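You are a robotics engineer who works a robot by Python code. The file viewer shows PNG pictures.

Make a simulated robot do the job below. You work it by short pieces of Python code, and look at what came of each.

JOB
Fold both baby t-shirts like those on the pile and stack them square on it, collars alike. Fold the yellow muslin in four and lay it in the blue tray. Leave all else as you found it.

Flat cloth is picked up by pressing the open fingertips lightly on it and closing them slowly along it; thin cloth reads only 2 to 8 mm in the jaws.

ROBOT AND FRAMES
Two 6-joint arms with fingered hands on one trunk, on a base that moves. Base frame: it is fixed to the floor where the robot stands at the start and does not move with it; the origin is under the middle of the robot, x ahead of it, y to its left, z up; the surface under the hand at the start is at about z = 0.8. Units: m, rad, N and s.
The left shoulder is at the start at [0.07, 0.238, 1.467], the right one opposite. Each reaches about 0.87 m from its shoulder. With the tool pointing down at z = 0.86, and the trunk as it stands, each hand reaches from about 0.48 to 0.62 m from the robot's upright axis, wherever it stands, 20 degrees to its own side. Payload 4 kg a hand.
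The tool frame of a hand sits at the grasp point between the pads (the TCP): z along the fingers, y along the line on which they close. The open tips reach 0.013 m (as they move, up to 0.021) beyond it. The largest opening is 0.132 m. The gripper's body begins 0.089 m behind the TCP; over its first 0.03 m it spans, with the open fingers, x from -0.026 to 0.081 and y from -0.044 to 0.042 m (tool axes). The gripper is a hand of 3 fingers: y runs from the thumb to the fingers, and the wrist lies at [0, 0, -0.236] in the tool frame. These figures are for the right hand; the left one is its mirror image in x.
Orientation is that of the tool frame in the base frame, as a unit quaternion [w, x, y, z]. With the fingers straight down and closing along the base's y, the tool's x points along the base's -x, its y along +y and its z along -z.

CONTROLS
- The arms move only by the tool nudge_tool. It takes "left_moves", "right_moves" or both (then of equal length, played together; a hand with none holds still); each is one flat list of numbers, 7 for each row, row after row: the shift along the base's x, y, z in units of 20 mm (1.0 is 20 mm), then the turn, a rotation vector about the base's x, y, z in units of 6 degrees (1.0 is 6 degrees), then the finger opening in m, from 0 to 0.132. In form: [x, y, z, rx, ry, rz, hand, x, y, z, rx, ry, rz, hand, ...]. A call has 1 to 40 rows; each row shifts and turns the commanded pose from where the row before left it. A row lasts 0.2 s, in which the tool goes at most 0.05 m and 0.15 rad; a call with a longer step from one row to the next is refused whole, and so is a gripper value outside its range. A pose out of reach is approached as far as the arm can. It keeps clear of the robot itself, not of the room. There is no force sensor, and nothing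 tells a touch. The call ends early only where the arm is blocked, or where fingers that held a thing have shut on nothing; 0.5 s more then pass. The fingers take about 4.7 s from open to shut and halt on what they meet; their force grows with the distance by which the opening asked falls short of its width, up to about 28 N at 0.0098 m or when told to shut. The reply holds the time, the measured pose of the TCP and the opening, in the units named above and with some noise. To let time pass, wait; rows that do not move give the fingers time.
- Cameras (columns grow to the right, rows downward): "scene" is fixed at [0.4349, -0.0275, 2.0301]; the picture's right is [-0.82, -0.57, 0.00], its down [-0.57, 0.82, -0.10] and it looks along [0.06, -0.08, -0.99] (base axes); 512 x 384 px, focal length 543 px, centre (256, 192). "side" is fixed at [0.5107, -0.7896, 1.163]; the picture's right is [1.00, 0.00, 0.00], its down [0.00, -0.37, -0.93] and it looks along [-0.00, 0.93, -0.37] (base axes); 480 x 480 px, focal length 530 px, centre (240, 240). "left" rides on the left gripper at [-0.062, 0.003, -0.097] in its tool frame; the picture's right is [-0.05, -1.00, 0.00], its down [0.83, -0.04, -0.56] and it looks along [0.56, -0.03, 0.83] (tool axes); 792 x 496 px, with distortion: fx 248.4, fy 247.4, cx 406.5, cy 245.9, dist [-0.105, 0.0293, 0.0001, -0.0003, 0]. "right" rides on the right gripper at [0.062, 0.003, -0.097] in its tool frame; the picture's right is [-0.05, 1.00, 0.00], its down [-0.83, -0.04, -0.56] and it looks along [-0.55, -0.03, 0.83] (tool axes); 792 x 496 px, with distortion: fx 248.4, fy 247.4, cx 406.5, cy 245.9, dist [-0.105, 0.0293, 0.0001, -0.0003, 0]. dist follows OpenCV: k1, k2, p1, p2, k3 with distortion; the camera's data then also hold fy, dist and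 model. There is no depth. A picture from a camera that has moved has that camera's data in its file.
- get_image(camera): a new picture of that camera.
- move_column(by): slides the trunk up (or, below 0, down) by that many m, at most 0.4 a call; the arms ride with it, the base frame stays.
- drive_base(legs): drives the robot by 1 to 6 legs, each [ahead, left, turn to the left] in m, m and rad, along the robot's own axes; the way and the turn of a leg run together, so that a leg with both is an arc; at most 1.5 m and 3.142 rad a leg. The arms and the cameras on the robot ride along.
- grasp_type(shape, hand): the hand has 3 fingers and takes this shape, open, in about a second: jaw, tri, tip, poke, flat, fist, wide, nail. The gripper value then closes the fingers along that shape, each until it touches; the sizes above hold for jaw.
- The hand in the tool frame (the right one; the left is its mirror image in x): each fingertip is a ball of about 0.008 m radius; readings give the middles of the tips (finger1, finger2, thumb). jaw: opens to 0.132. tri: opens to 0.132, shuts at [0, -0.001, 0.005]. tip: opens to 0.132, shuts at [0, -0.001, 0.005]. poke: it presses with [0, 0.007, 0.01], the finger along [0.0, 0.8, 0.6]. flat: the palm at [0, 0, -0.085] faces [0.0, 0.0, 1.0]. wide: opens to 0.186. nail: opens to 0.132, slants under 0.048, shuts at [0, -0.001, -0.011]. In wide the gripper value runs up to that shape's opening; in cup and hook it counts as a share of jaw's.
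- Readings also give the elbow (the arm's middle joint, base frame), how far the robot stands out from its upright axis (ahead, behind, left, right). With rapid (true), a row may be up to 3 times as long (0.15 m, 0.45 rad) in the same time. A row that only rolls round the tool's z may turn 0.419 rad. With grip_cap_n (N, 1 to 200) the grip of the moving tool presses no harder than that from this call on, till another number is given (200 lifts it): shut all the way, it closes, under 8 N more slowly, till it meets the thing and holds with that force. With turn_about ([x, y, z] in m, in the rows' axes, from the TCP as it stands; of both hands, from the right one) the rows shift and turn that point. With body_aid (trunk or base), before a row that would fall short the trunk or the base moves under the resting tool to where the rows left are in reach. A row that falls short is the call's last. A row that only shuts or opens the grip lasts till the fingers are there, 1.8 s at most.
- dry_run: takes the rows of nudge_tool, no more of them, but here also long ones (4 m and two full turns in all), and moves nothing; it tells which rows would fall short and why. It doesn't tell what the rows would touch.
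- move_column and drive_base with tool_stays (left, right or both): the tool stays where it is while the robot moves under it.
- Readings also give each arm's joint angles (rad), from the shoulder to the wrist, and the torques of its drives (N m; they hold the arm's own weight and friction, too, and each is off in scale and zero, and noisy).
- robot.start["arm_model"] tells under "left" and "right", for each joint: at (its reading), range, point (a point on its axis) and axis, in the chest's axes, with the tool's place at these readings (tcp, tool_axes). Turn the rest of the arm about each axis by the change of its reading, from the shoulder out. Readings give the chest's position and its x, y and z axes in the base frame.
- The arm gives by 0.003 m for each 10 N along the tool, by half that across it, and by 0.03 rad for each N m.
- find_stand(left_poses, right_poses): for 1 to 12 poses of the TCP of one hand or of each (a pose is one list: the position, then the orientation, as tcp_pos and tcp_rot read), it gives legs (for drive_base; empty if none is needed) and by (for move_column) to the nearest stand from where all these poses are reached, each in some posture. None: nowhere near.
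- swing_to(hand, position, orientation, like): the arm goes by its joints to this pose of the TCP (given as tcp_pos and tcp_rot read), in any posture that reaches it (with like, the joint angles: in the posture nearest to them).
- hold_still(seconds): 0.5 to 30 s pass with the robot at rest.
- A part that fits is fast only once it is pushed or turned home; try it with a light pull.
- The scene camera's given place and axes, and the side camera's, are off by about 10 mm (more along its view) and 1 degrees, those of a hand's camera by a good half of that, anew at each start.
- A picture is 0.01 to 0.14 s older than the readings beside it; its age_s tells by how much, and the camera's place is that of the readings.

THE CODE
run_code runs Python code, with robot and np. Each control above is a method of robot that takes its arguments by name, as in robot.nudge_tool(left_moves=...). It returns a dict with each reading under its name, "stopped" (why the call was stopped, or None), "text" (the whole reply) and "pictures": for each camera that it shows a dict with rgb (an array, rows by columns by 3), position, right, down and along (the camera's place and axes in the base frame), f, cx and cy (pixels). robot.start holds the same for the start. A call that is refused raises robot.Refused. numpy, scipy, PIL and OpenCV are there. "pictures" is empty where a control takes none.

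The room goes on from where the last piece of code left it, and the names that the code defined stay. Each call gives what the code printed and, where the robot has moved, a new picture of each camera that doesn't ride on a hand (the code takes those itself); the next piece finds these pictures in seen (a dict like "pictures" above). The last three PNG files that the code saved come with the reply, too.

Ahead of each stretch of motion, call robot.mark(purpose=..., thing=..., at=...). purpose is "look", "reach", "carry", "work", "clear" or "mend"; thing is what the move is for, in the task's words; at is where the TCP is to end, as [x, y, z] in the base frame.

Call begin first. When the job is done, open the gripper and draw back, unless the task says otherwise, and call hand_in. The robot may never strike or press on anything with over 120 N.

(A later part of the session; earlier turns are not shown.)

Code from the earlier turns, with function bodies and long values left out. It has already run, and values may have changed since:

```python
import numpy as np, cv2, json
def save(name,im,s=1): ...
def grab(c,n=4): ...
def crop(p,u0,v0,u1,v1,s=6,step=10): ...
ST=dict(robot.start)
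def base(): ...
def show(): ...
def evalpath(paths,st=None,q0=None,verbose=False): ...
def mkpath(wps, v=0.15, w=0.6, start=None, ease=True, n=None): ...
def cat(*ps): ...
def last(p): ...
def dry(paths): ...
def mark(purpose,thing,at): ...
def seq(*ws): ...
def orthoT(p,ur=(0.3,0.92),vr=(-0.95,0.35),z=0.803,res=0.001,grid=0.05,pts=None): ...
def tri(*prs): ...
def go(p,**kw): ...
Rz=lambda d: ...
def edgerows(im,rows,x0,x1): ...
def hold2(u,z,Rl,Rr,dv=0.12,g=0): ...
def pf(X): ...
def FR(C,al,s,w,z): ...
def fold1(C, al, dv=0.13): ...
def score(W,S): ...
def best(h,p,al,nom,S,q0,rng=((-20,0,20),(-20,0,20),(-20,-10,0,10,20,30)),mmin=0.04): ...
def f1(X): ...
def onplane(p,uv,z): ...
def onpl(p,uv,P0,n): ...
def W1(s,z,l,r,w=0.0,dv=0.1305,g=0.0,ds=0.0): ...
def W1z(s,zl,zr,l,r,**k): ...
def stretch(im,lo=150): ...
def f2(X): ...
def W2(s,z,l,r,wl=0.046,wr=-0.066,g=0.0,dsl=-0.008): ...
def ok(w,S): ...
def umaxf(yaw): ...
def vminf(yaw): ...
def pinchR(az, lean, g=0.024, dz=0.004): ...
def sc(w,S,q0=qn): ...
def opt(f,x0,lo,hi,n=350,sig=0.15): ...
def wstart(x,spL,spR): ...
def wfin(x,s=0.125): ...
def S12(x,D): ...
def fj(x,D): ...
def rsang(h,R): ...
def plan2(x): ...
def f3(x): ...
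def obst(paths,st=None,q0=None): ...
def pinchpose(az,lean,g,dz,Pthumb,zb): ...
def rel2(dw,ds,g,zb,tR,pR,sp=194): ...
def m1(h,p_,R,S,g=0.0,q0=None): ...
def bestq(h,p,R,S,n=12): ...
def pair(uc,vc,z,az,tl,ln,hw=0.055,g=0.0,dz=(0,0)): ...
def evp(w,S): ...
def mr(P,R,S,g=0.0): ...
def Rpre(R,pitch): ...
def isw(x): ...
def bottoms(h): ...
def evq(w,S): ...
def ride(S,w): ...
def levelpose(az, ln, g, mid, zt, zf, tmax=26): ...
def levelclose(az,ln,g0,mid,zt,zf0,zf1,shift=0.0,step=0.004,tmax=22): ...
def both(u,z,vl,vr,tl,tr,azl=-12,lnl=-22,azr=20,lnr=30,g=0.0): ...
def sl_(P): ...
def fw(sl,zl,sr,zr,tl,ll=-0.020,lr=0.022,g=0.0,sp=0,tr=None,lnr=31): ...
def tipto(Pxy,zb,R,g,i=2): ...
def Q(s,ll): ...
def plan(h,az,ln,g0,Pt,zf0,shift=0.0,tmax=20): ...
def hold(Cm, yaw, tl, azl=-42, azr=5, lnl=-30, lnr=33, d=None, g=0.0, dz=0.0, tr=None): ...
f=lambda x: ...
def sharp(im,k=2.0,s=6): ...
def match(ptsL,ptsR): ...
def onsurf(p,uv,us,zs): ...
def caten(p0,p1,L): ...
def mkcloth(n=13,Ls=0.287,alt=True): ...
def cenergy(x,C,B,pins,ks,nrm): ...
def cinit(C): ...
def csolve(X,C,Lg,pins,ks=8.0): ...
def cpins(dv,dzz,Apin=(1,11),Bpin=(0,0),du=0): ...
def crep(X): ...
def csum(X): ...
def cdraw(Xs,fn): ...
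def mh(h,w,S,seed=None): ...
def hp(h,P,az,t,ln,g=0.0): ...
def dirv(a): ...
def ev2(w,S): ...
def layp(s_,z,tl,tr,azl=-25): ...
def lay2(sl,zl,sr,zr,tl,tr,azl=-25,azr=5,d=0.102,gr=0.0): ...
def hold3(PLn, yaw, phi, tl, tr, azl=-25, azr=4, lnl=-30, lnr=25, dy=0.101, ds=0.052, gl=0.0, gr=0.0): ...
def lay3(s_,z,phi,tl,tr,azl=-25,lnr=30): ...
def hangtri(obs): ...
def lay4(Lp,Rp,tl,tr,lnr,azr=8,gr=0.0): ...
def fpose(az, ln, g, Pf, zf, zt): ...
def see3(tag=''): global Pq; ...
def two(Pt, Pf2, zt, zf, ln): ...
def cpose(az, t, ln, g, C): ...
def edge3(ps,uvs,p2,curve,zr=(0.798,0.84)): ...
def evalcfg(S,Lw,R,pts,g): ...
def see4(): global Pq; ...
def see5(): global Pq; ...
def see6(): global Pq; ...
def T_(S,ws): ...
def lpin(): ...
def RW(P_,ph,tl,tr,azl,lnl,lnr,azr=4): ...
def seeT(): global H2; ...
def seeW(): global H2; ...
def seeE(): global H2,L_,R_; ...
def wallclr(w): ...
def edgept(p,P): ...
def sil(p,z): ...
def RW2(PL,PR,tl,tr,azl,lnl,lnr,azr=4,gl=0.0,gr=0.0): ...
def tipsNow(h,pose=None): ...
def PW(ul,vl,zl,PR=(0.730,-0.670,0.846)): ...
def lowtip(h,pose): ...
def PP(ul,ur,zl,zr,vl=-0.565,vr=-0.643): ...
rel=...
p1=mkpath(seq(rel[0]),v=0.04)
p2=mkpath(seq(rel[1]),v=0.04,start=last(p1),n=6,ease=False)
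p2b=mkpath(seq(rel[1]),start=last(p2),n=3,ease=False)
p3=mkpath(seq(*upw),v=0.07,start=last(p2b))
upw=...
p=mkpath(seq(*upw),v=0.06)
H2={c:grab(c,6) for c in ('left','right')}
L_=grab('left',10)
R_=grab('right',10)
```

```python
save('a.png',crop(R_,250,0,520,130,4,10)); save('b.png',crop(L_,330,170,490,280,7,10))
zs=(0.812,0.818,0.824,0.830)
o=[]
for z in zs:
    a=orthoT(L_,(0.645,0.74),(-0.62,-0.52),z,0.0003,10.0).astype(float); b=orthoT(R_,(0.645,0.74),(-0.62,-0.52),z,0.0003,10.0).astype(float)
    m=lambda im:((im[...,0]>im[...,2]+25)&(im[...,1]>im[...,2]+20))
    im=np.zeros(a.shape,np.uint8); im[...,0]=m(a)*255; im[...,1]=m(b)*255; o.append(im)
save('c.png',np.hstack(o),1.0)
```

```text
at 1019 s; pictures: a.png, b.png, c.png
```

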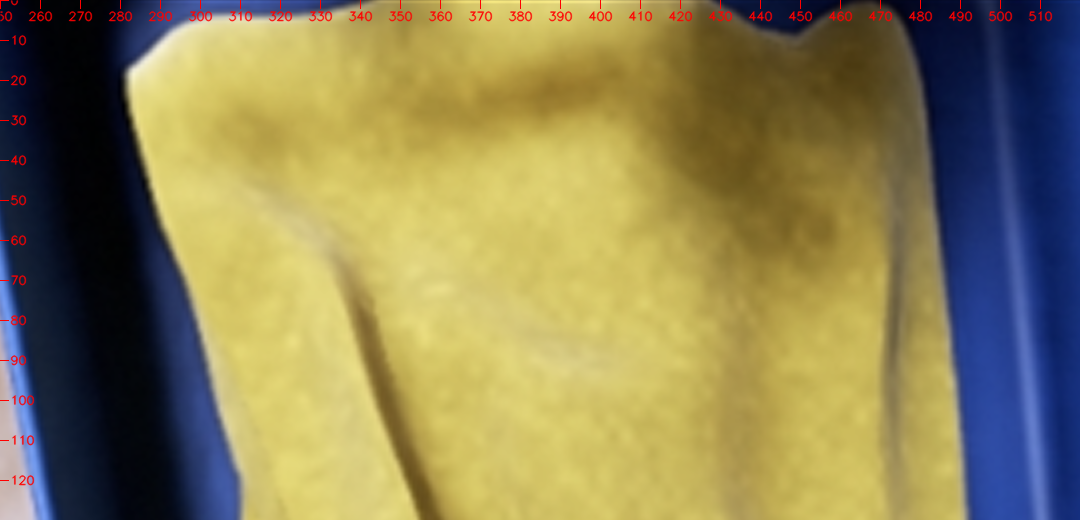

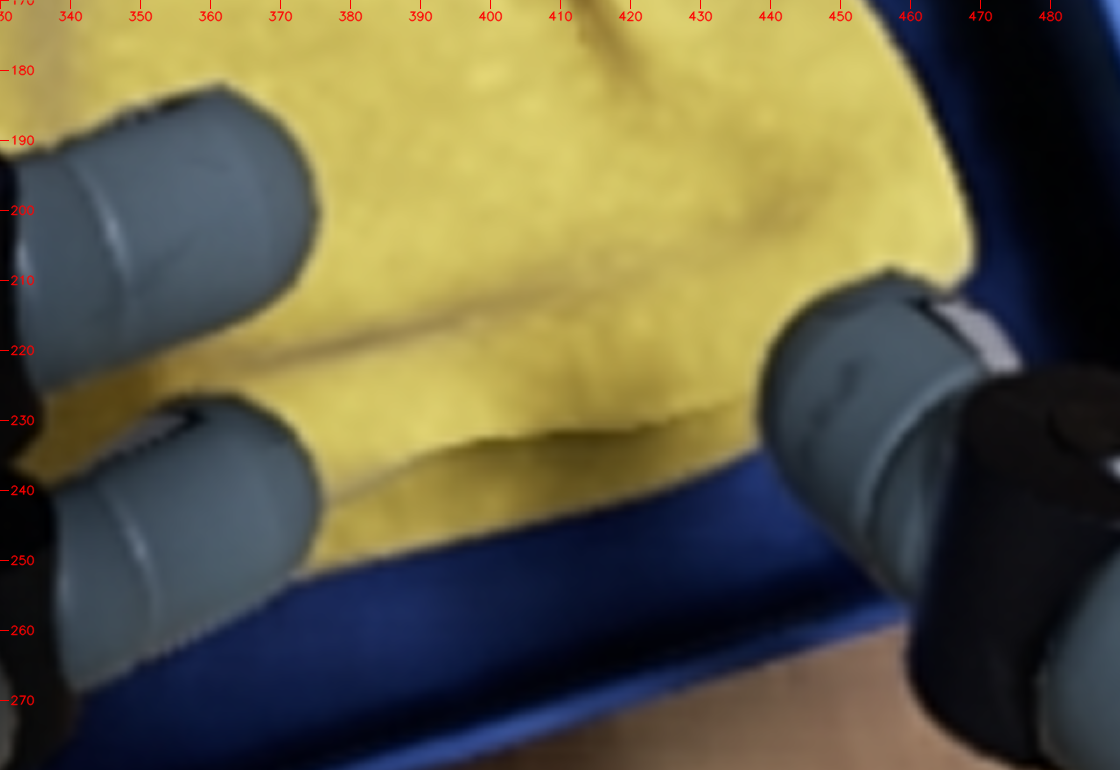

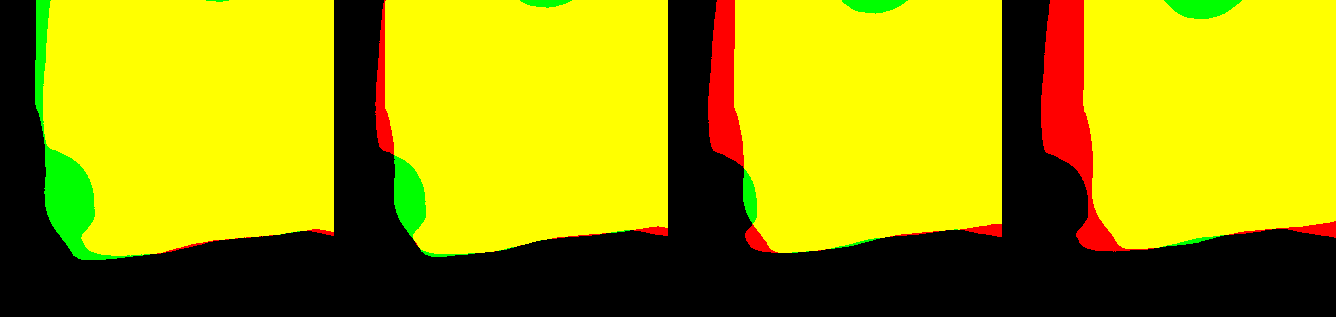

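```python
St=base(); qc={h:np.array(ST[h+'_joint angles']) for h in('left','right')}
fin=[RW2((0.700,-0.505,0.975),(0.700,-0.715,0.970),21,17,-30,-28,21,2,0.055,0.055),
     RW2((0.670,-0.460,1.050),(0.670,-0.735,1.050),26,22,-28,-24,18,4,0.09,0.09)]
for w in fin: print(ev2(w,St),obst({h:[w[h]] for h in w}))
p=mkpath(seq(*fin),v=0.12); print(len(p['left']),evalpath(p)[0],obst(p),dry(p)[:40])
```

```text
(0.18, 0.12, 0.0002, 0.145, 0.02, 0.19) {'pile': 0.075, 'tray': 0.1}
(0.04, 0.01, 0.0001, 0.198, 0.02, 0.191) {'pile': 0.115, 'tray': 0.172}
11 {'err': np.float64(0.0002), 'marL': np.float64(0.04), 'marR': np.float64(0.01), 'dq': np.float64(0.08), 'arms': np.float64(0.116), 'wall': np.float64(0.02), 'table': np.float64(0.152)} {'pile': 0.059, 'tray': 0.05} every row is in reach
left fingertips at
at 1019 s; pictures: scene, side
```

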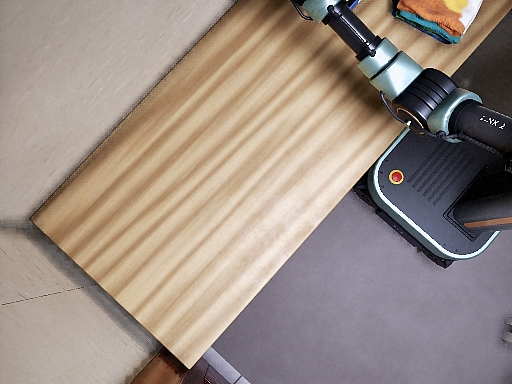

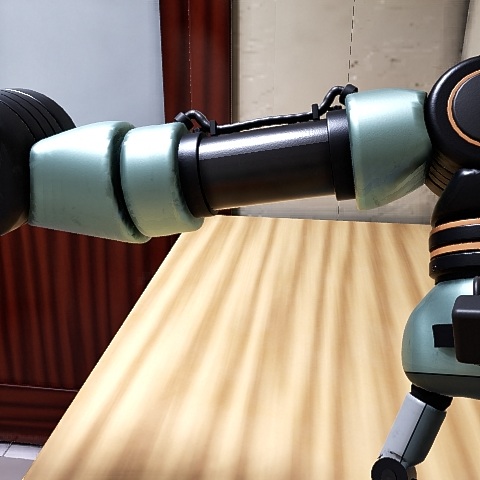

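```python
fin=[RW2((0.702,-0.505,0.975),(0.704,-0.715,0.970),23,20,-30,-28,22,2,0.055,0.055),
     RW2((0.680,-0.460,1.050),(0.685,-0.735,1.050),31,29,-28,-24,21,4,0.09,0.09)]
p=mkpath(seq(*fin),v=0.12); print(len(p['left']),obst(p))
mark('clear','yellow muslin',fin[-1]['left'][0])
go(p); show()
H2={c:grab(c,8) for c in ('left','right')}; L_,R_=H2['left'],H2['right']
save('a.png',L_['rgb'],1.6); save('b.png',R_['rgb'],1.6)
save('c.png',np.hstack([orthoT(c,(0.62,0.87),(-0.77,-0.49),0.815,0.0004,0.02) for c in (L_,R_)]))
```

```text
11 {'pile': 0.059, 'tray': 0.05}
rows 11 {'err': np.float64(0.0001), 'marL': np.float64(0.14), 'marR': np.float64(0.11), 'dq': np.float64(0.09), 'arms': np.float64(0.116), 'wall': np.float64(0.02), 'table': np.float64(0.152)}
t 1021.3 chest [ 0.105 -0.592  1.319] yaw -0.0 travel [-0.765, 0.175] out [0.64, 0.27, 0.32, 0.3]
left [ 0.6728 -0.4629  1.0541] err [-1.4  0.2  1.5] rot err 0.004 w 0.0878 tips [[-0.0124, 0.0536, 0.0057], [0.0115, 0.0534, 0.0045], [0.0001, -0.0533, 0.0039]] 
   q [0.485, 0.082, 0.0, 1.822, 0.703, -1.871, -0.03] tau [12.11, 1.51, -0.17, 3.67, 0.5, 0.24, -0.03]
right [ 0.6823 -0.7355  1.0519] err [-0.4  0.4 -0.1] rot err 0.005 w 0.0884 tips [[0.0124, 0.053, 0.0059], [-0.0125, 0.0528, 0.0059], [0.0001, -0.0544, 0.0037]] 
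   q [0.422, -0.056, 0.0, 1.955, 0.312, -1.848, 0.197] tau [12.48, -0.71, -0.3, 5.25, 0.3, 0.44, 0.08]
at 1021 s; pictures: scene, side, a.png, b.png, c.png
```

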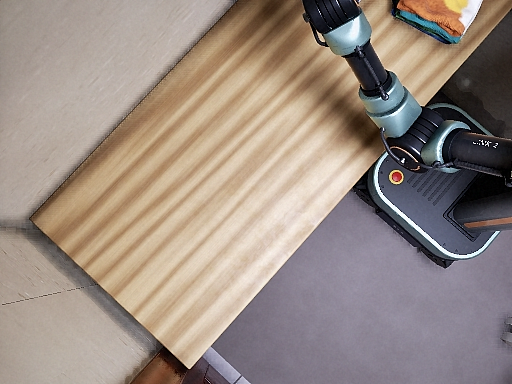

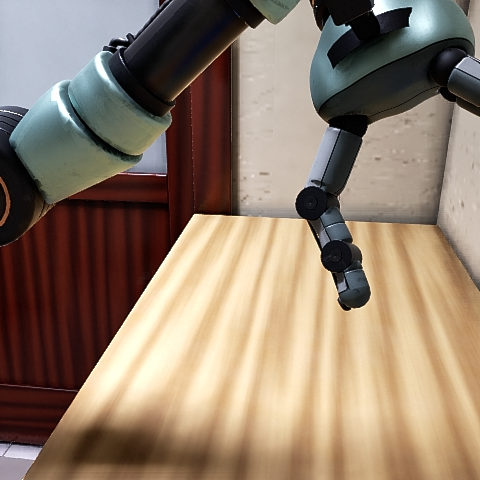

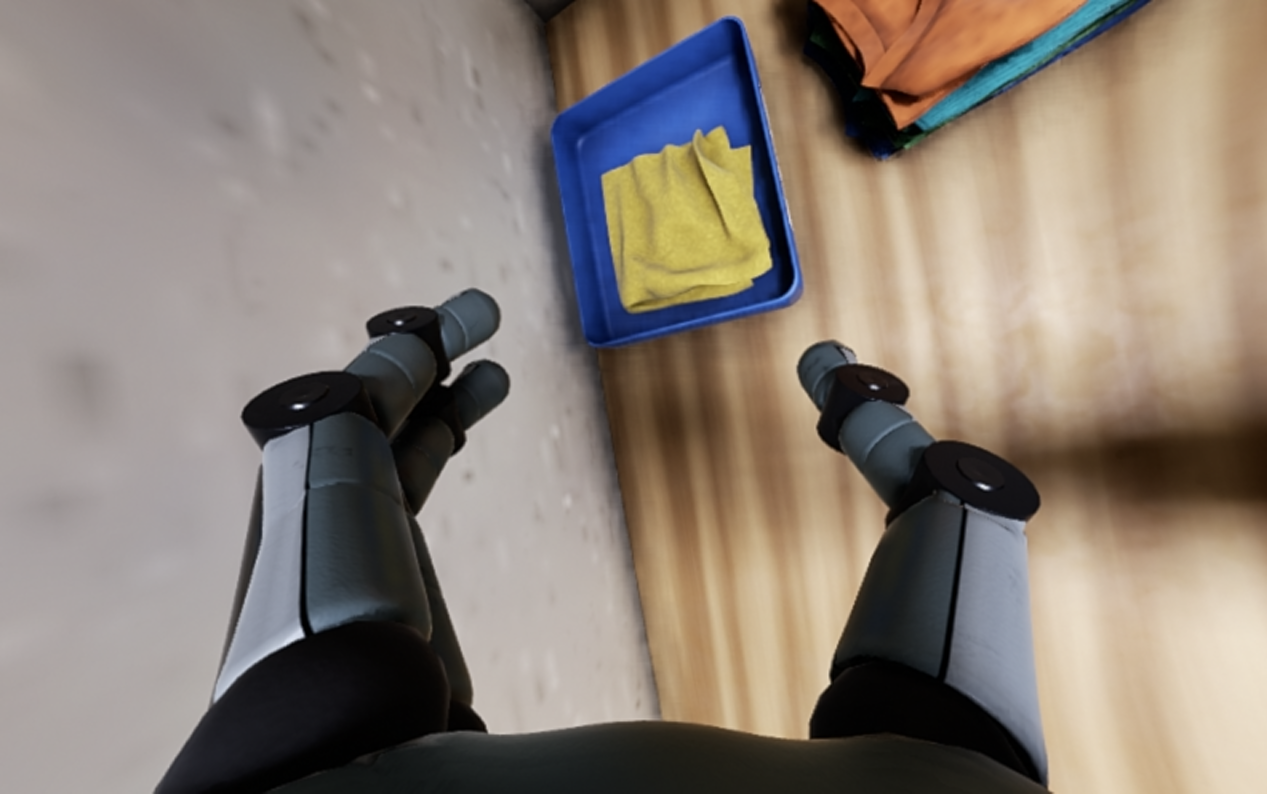

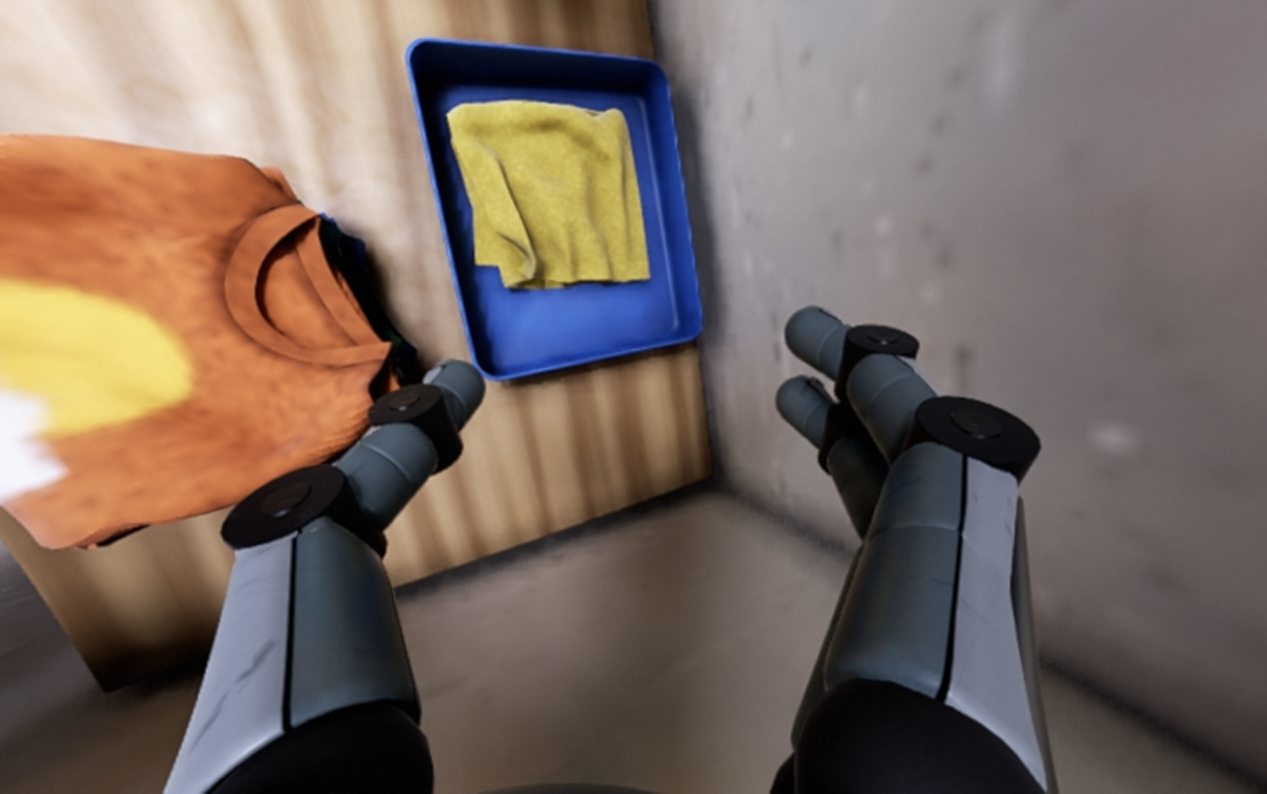

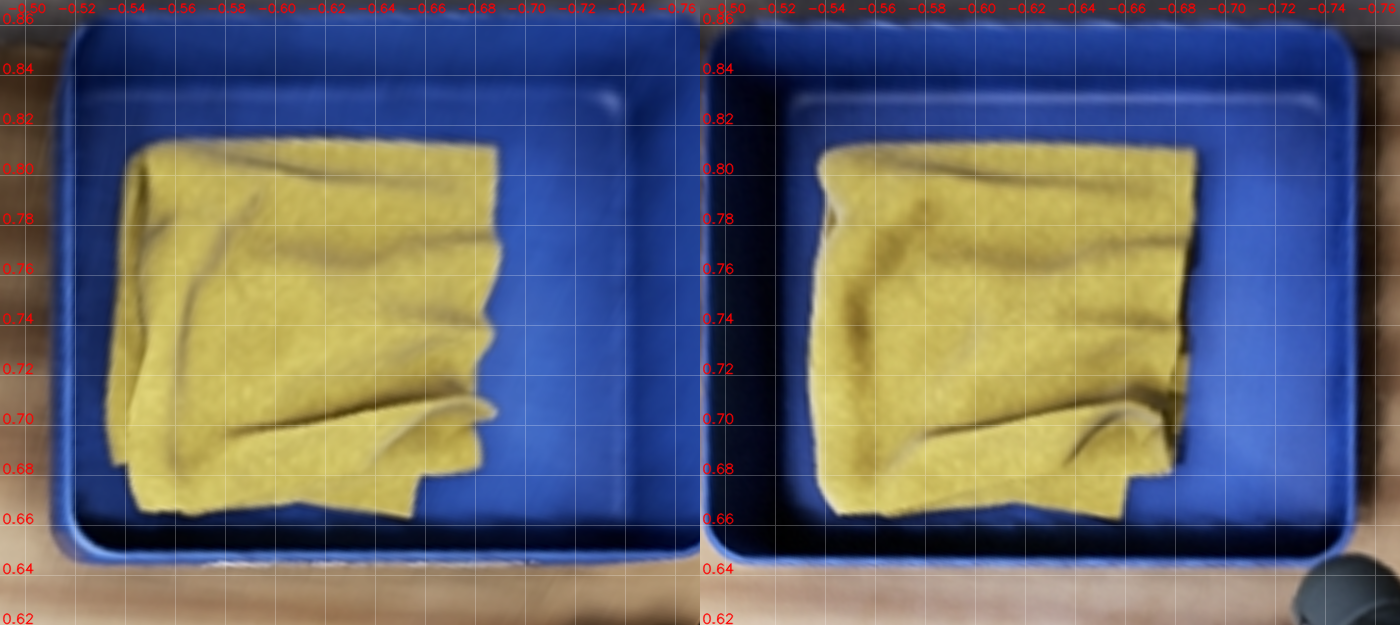

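```python
save('a.png',orthoT(R_,(0.38,0.87),(-0.82,-0.49),0.85,0.0005,0.02))
save('b.png',orthoT(R_,(0.38,0.66),(-0.82,-0.55),0.893,0.0004,0.02))
S_=grab('scene',6); save('c.png',crop(S_,370,0,512,70,7,10))
```

```text
at 1021 s; pictures: a.png, b.png, c.png
```

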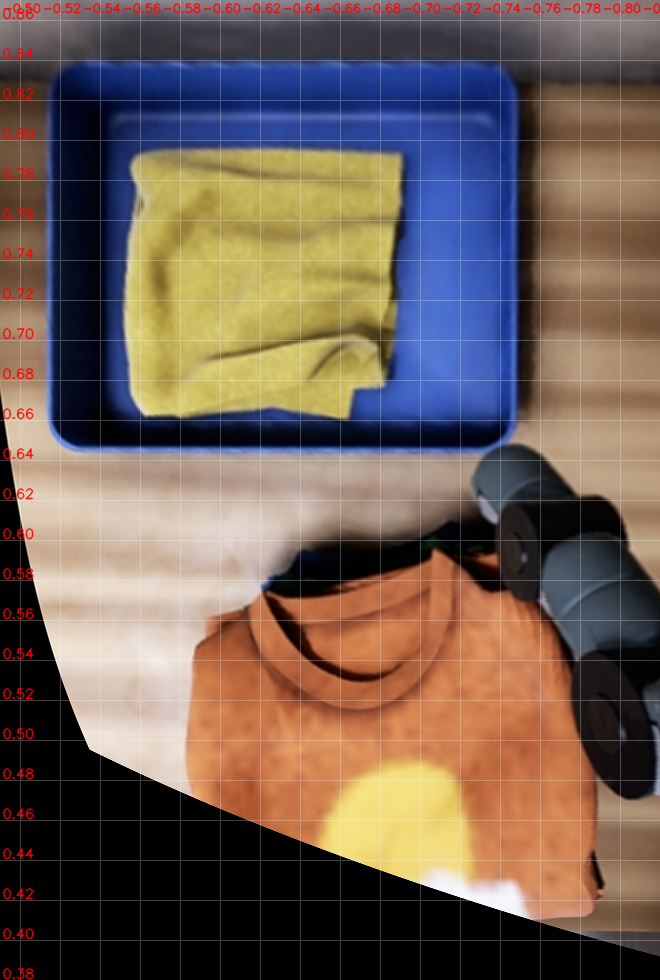

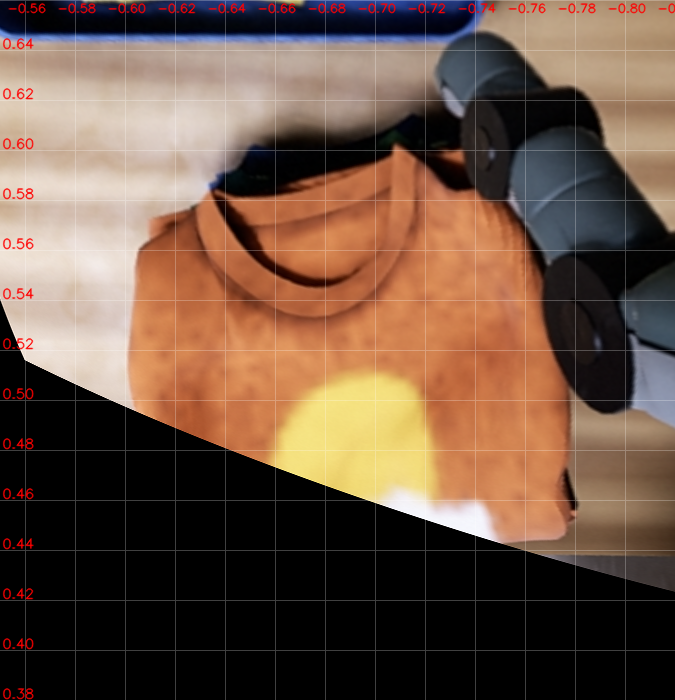

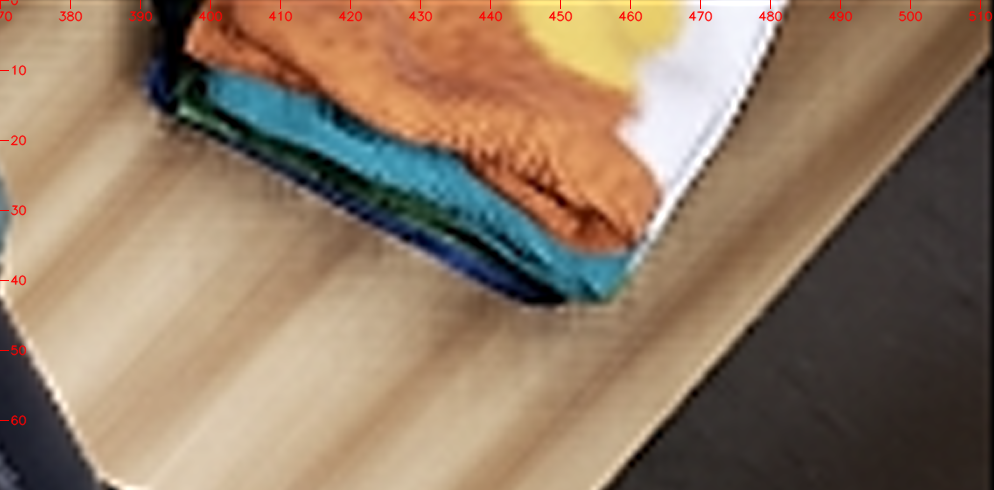

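Request:
hand_in()

```text
Handed in.
```

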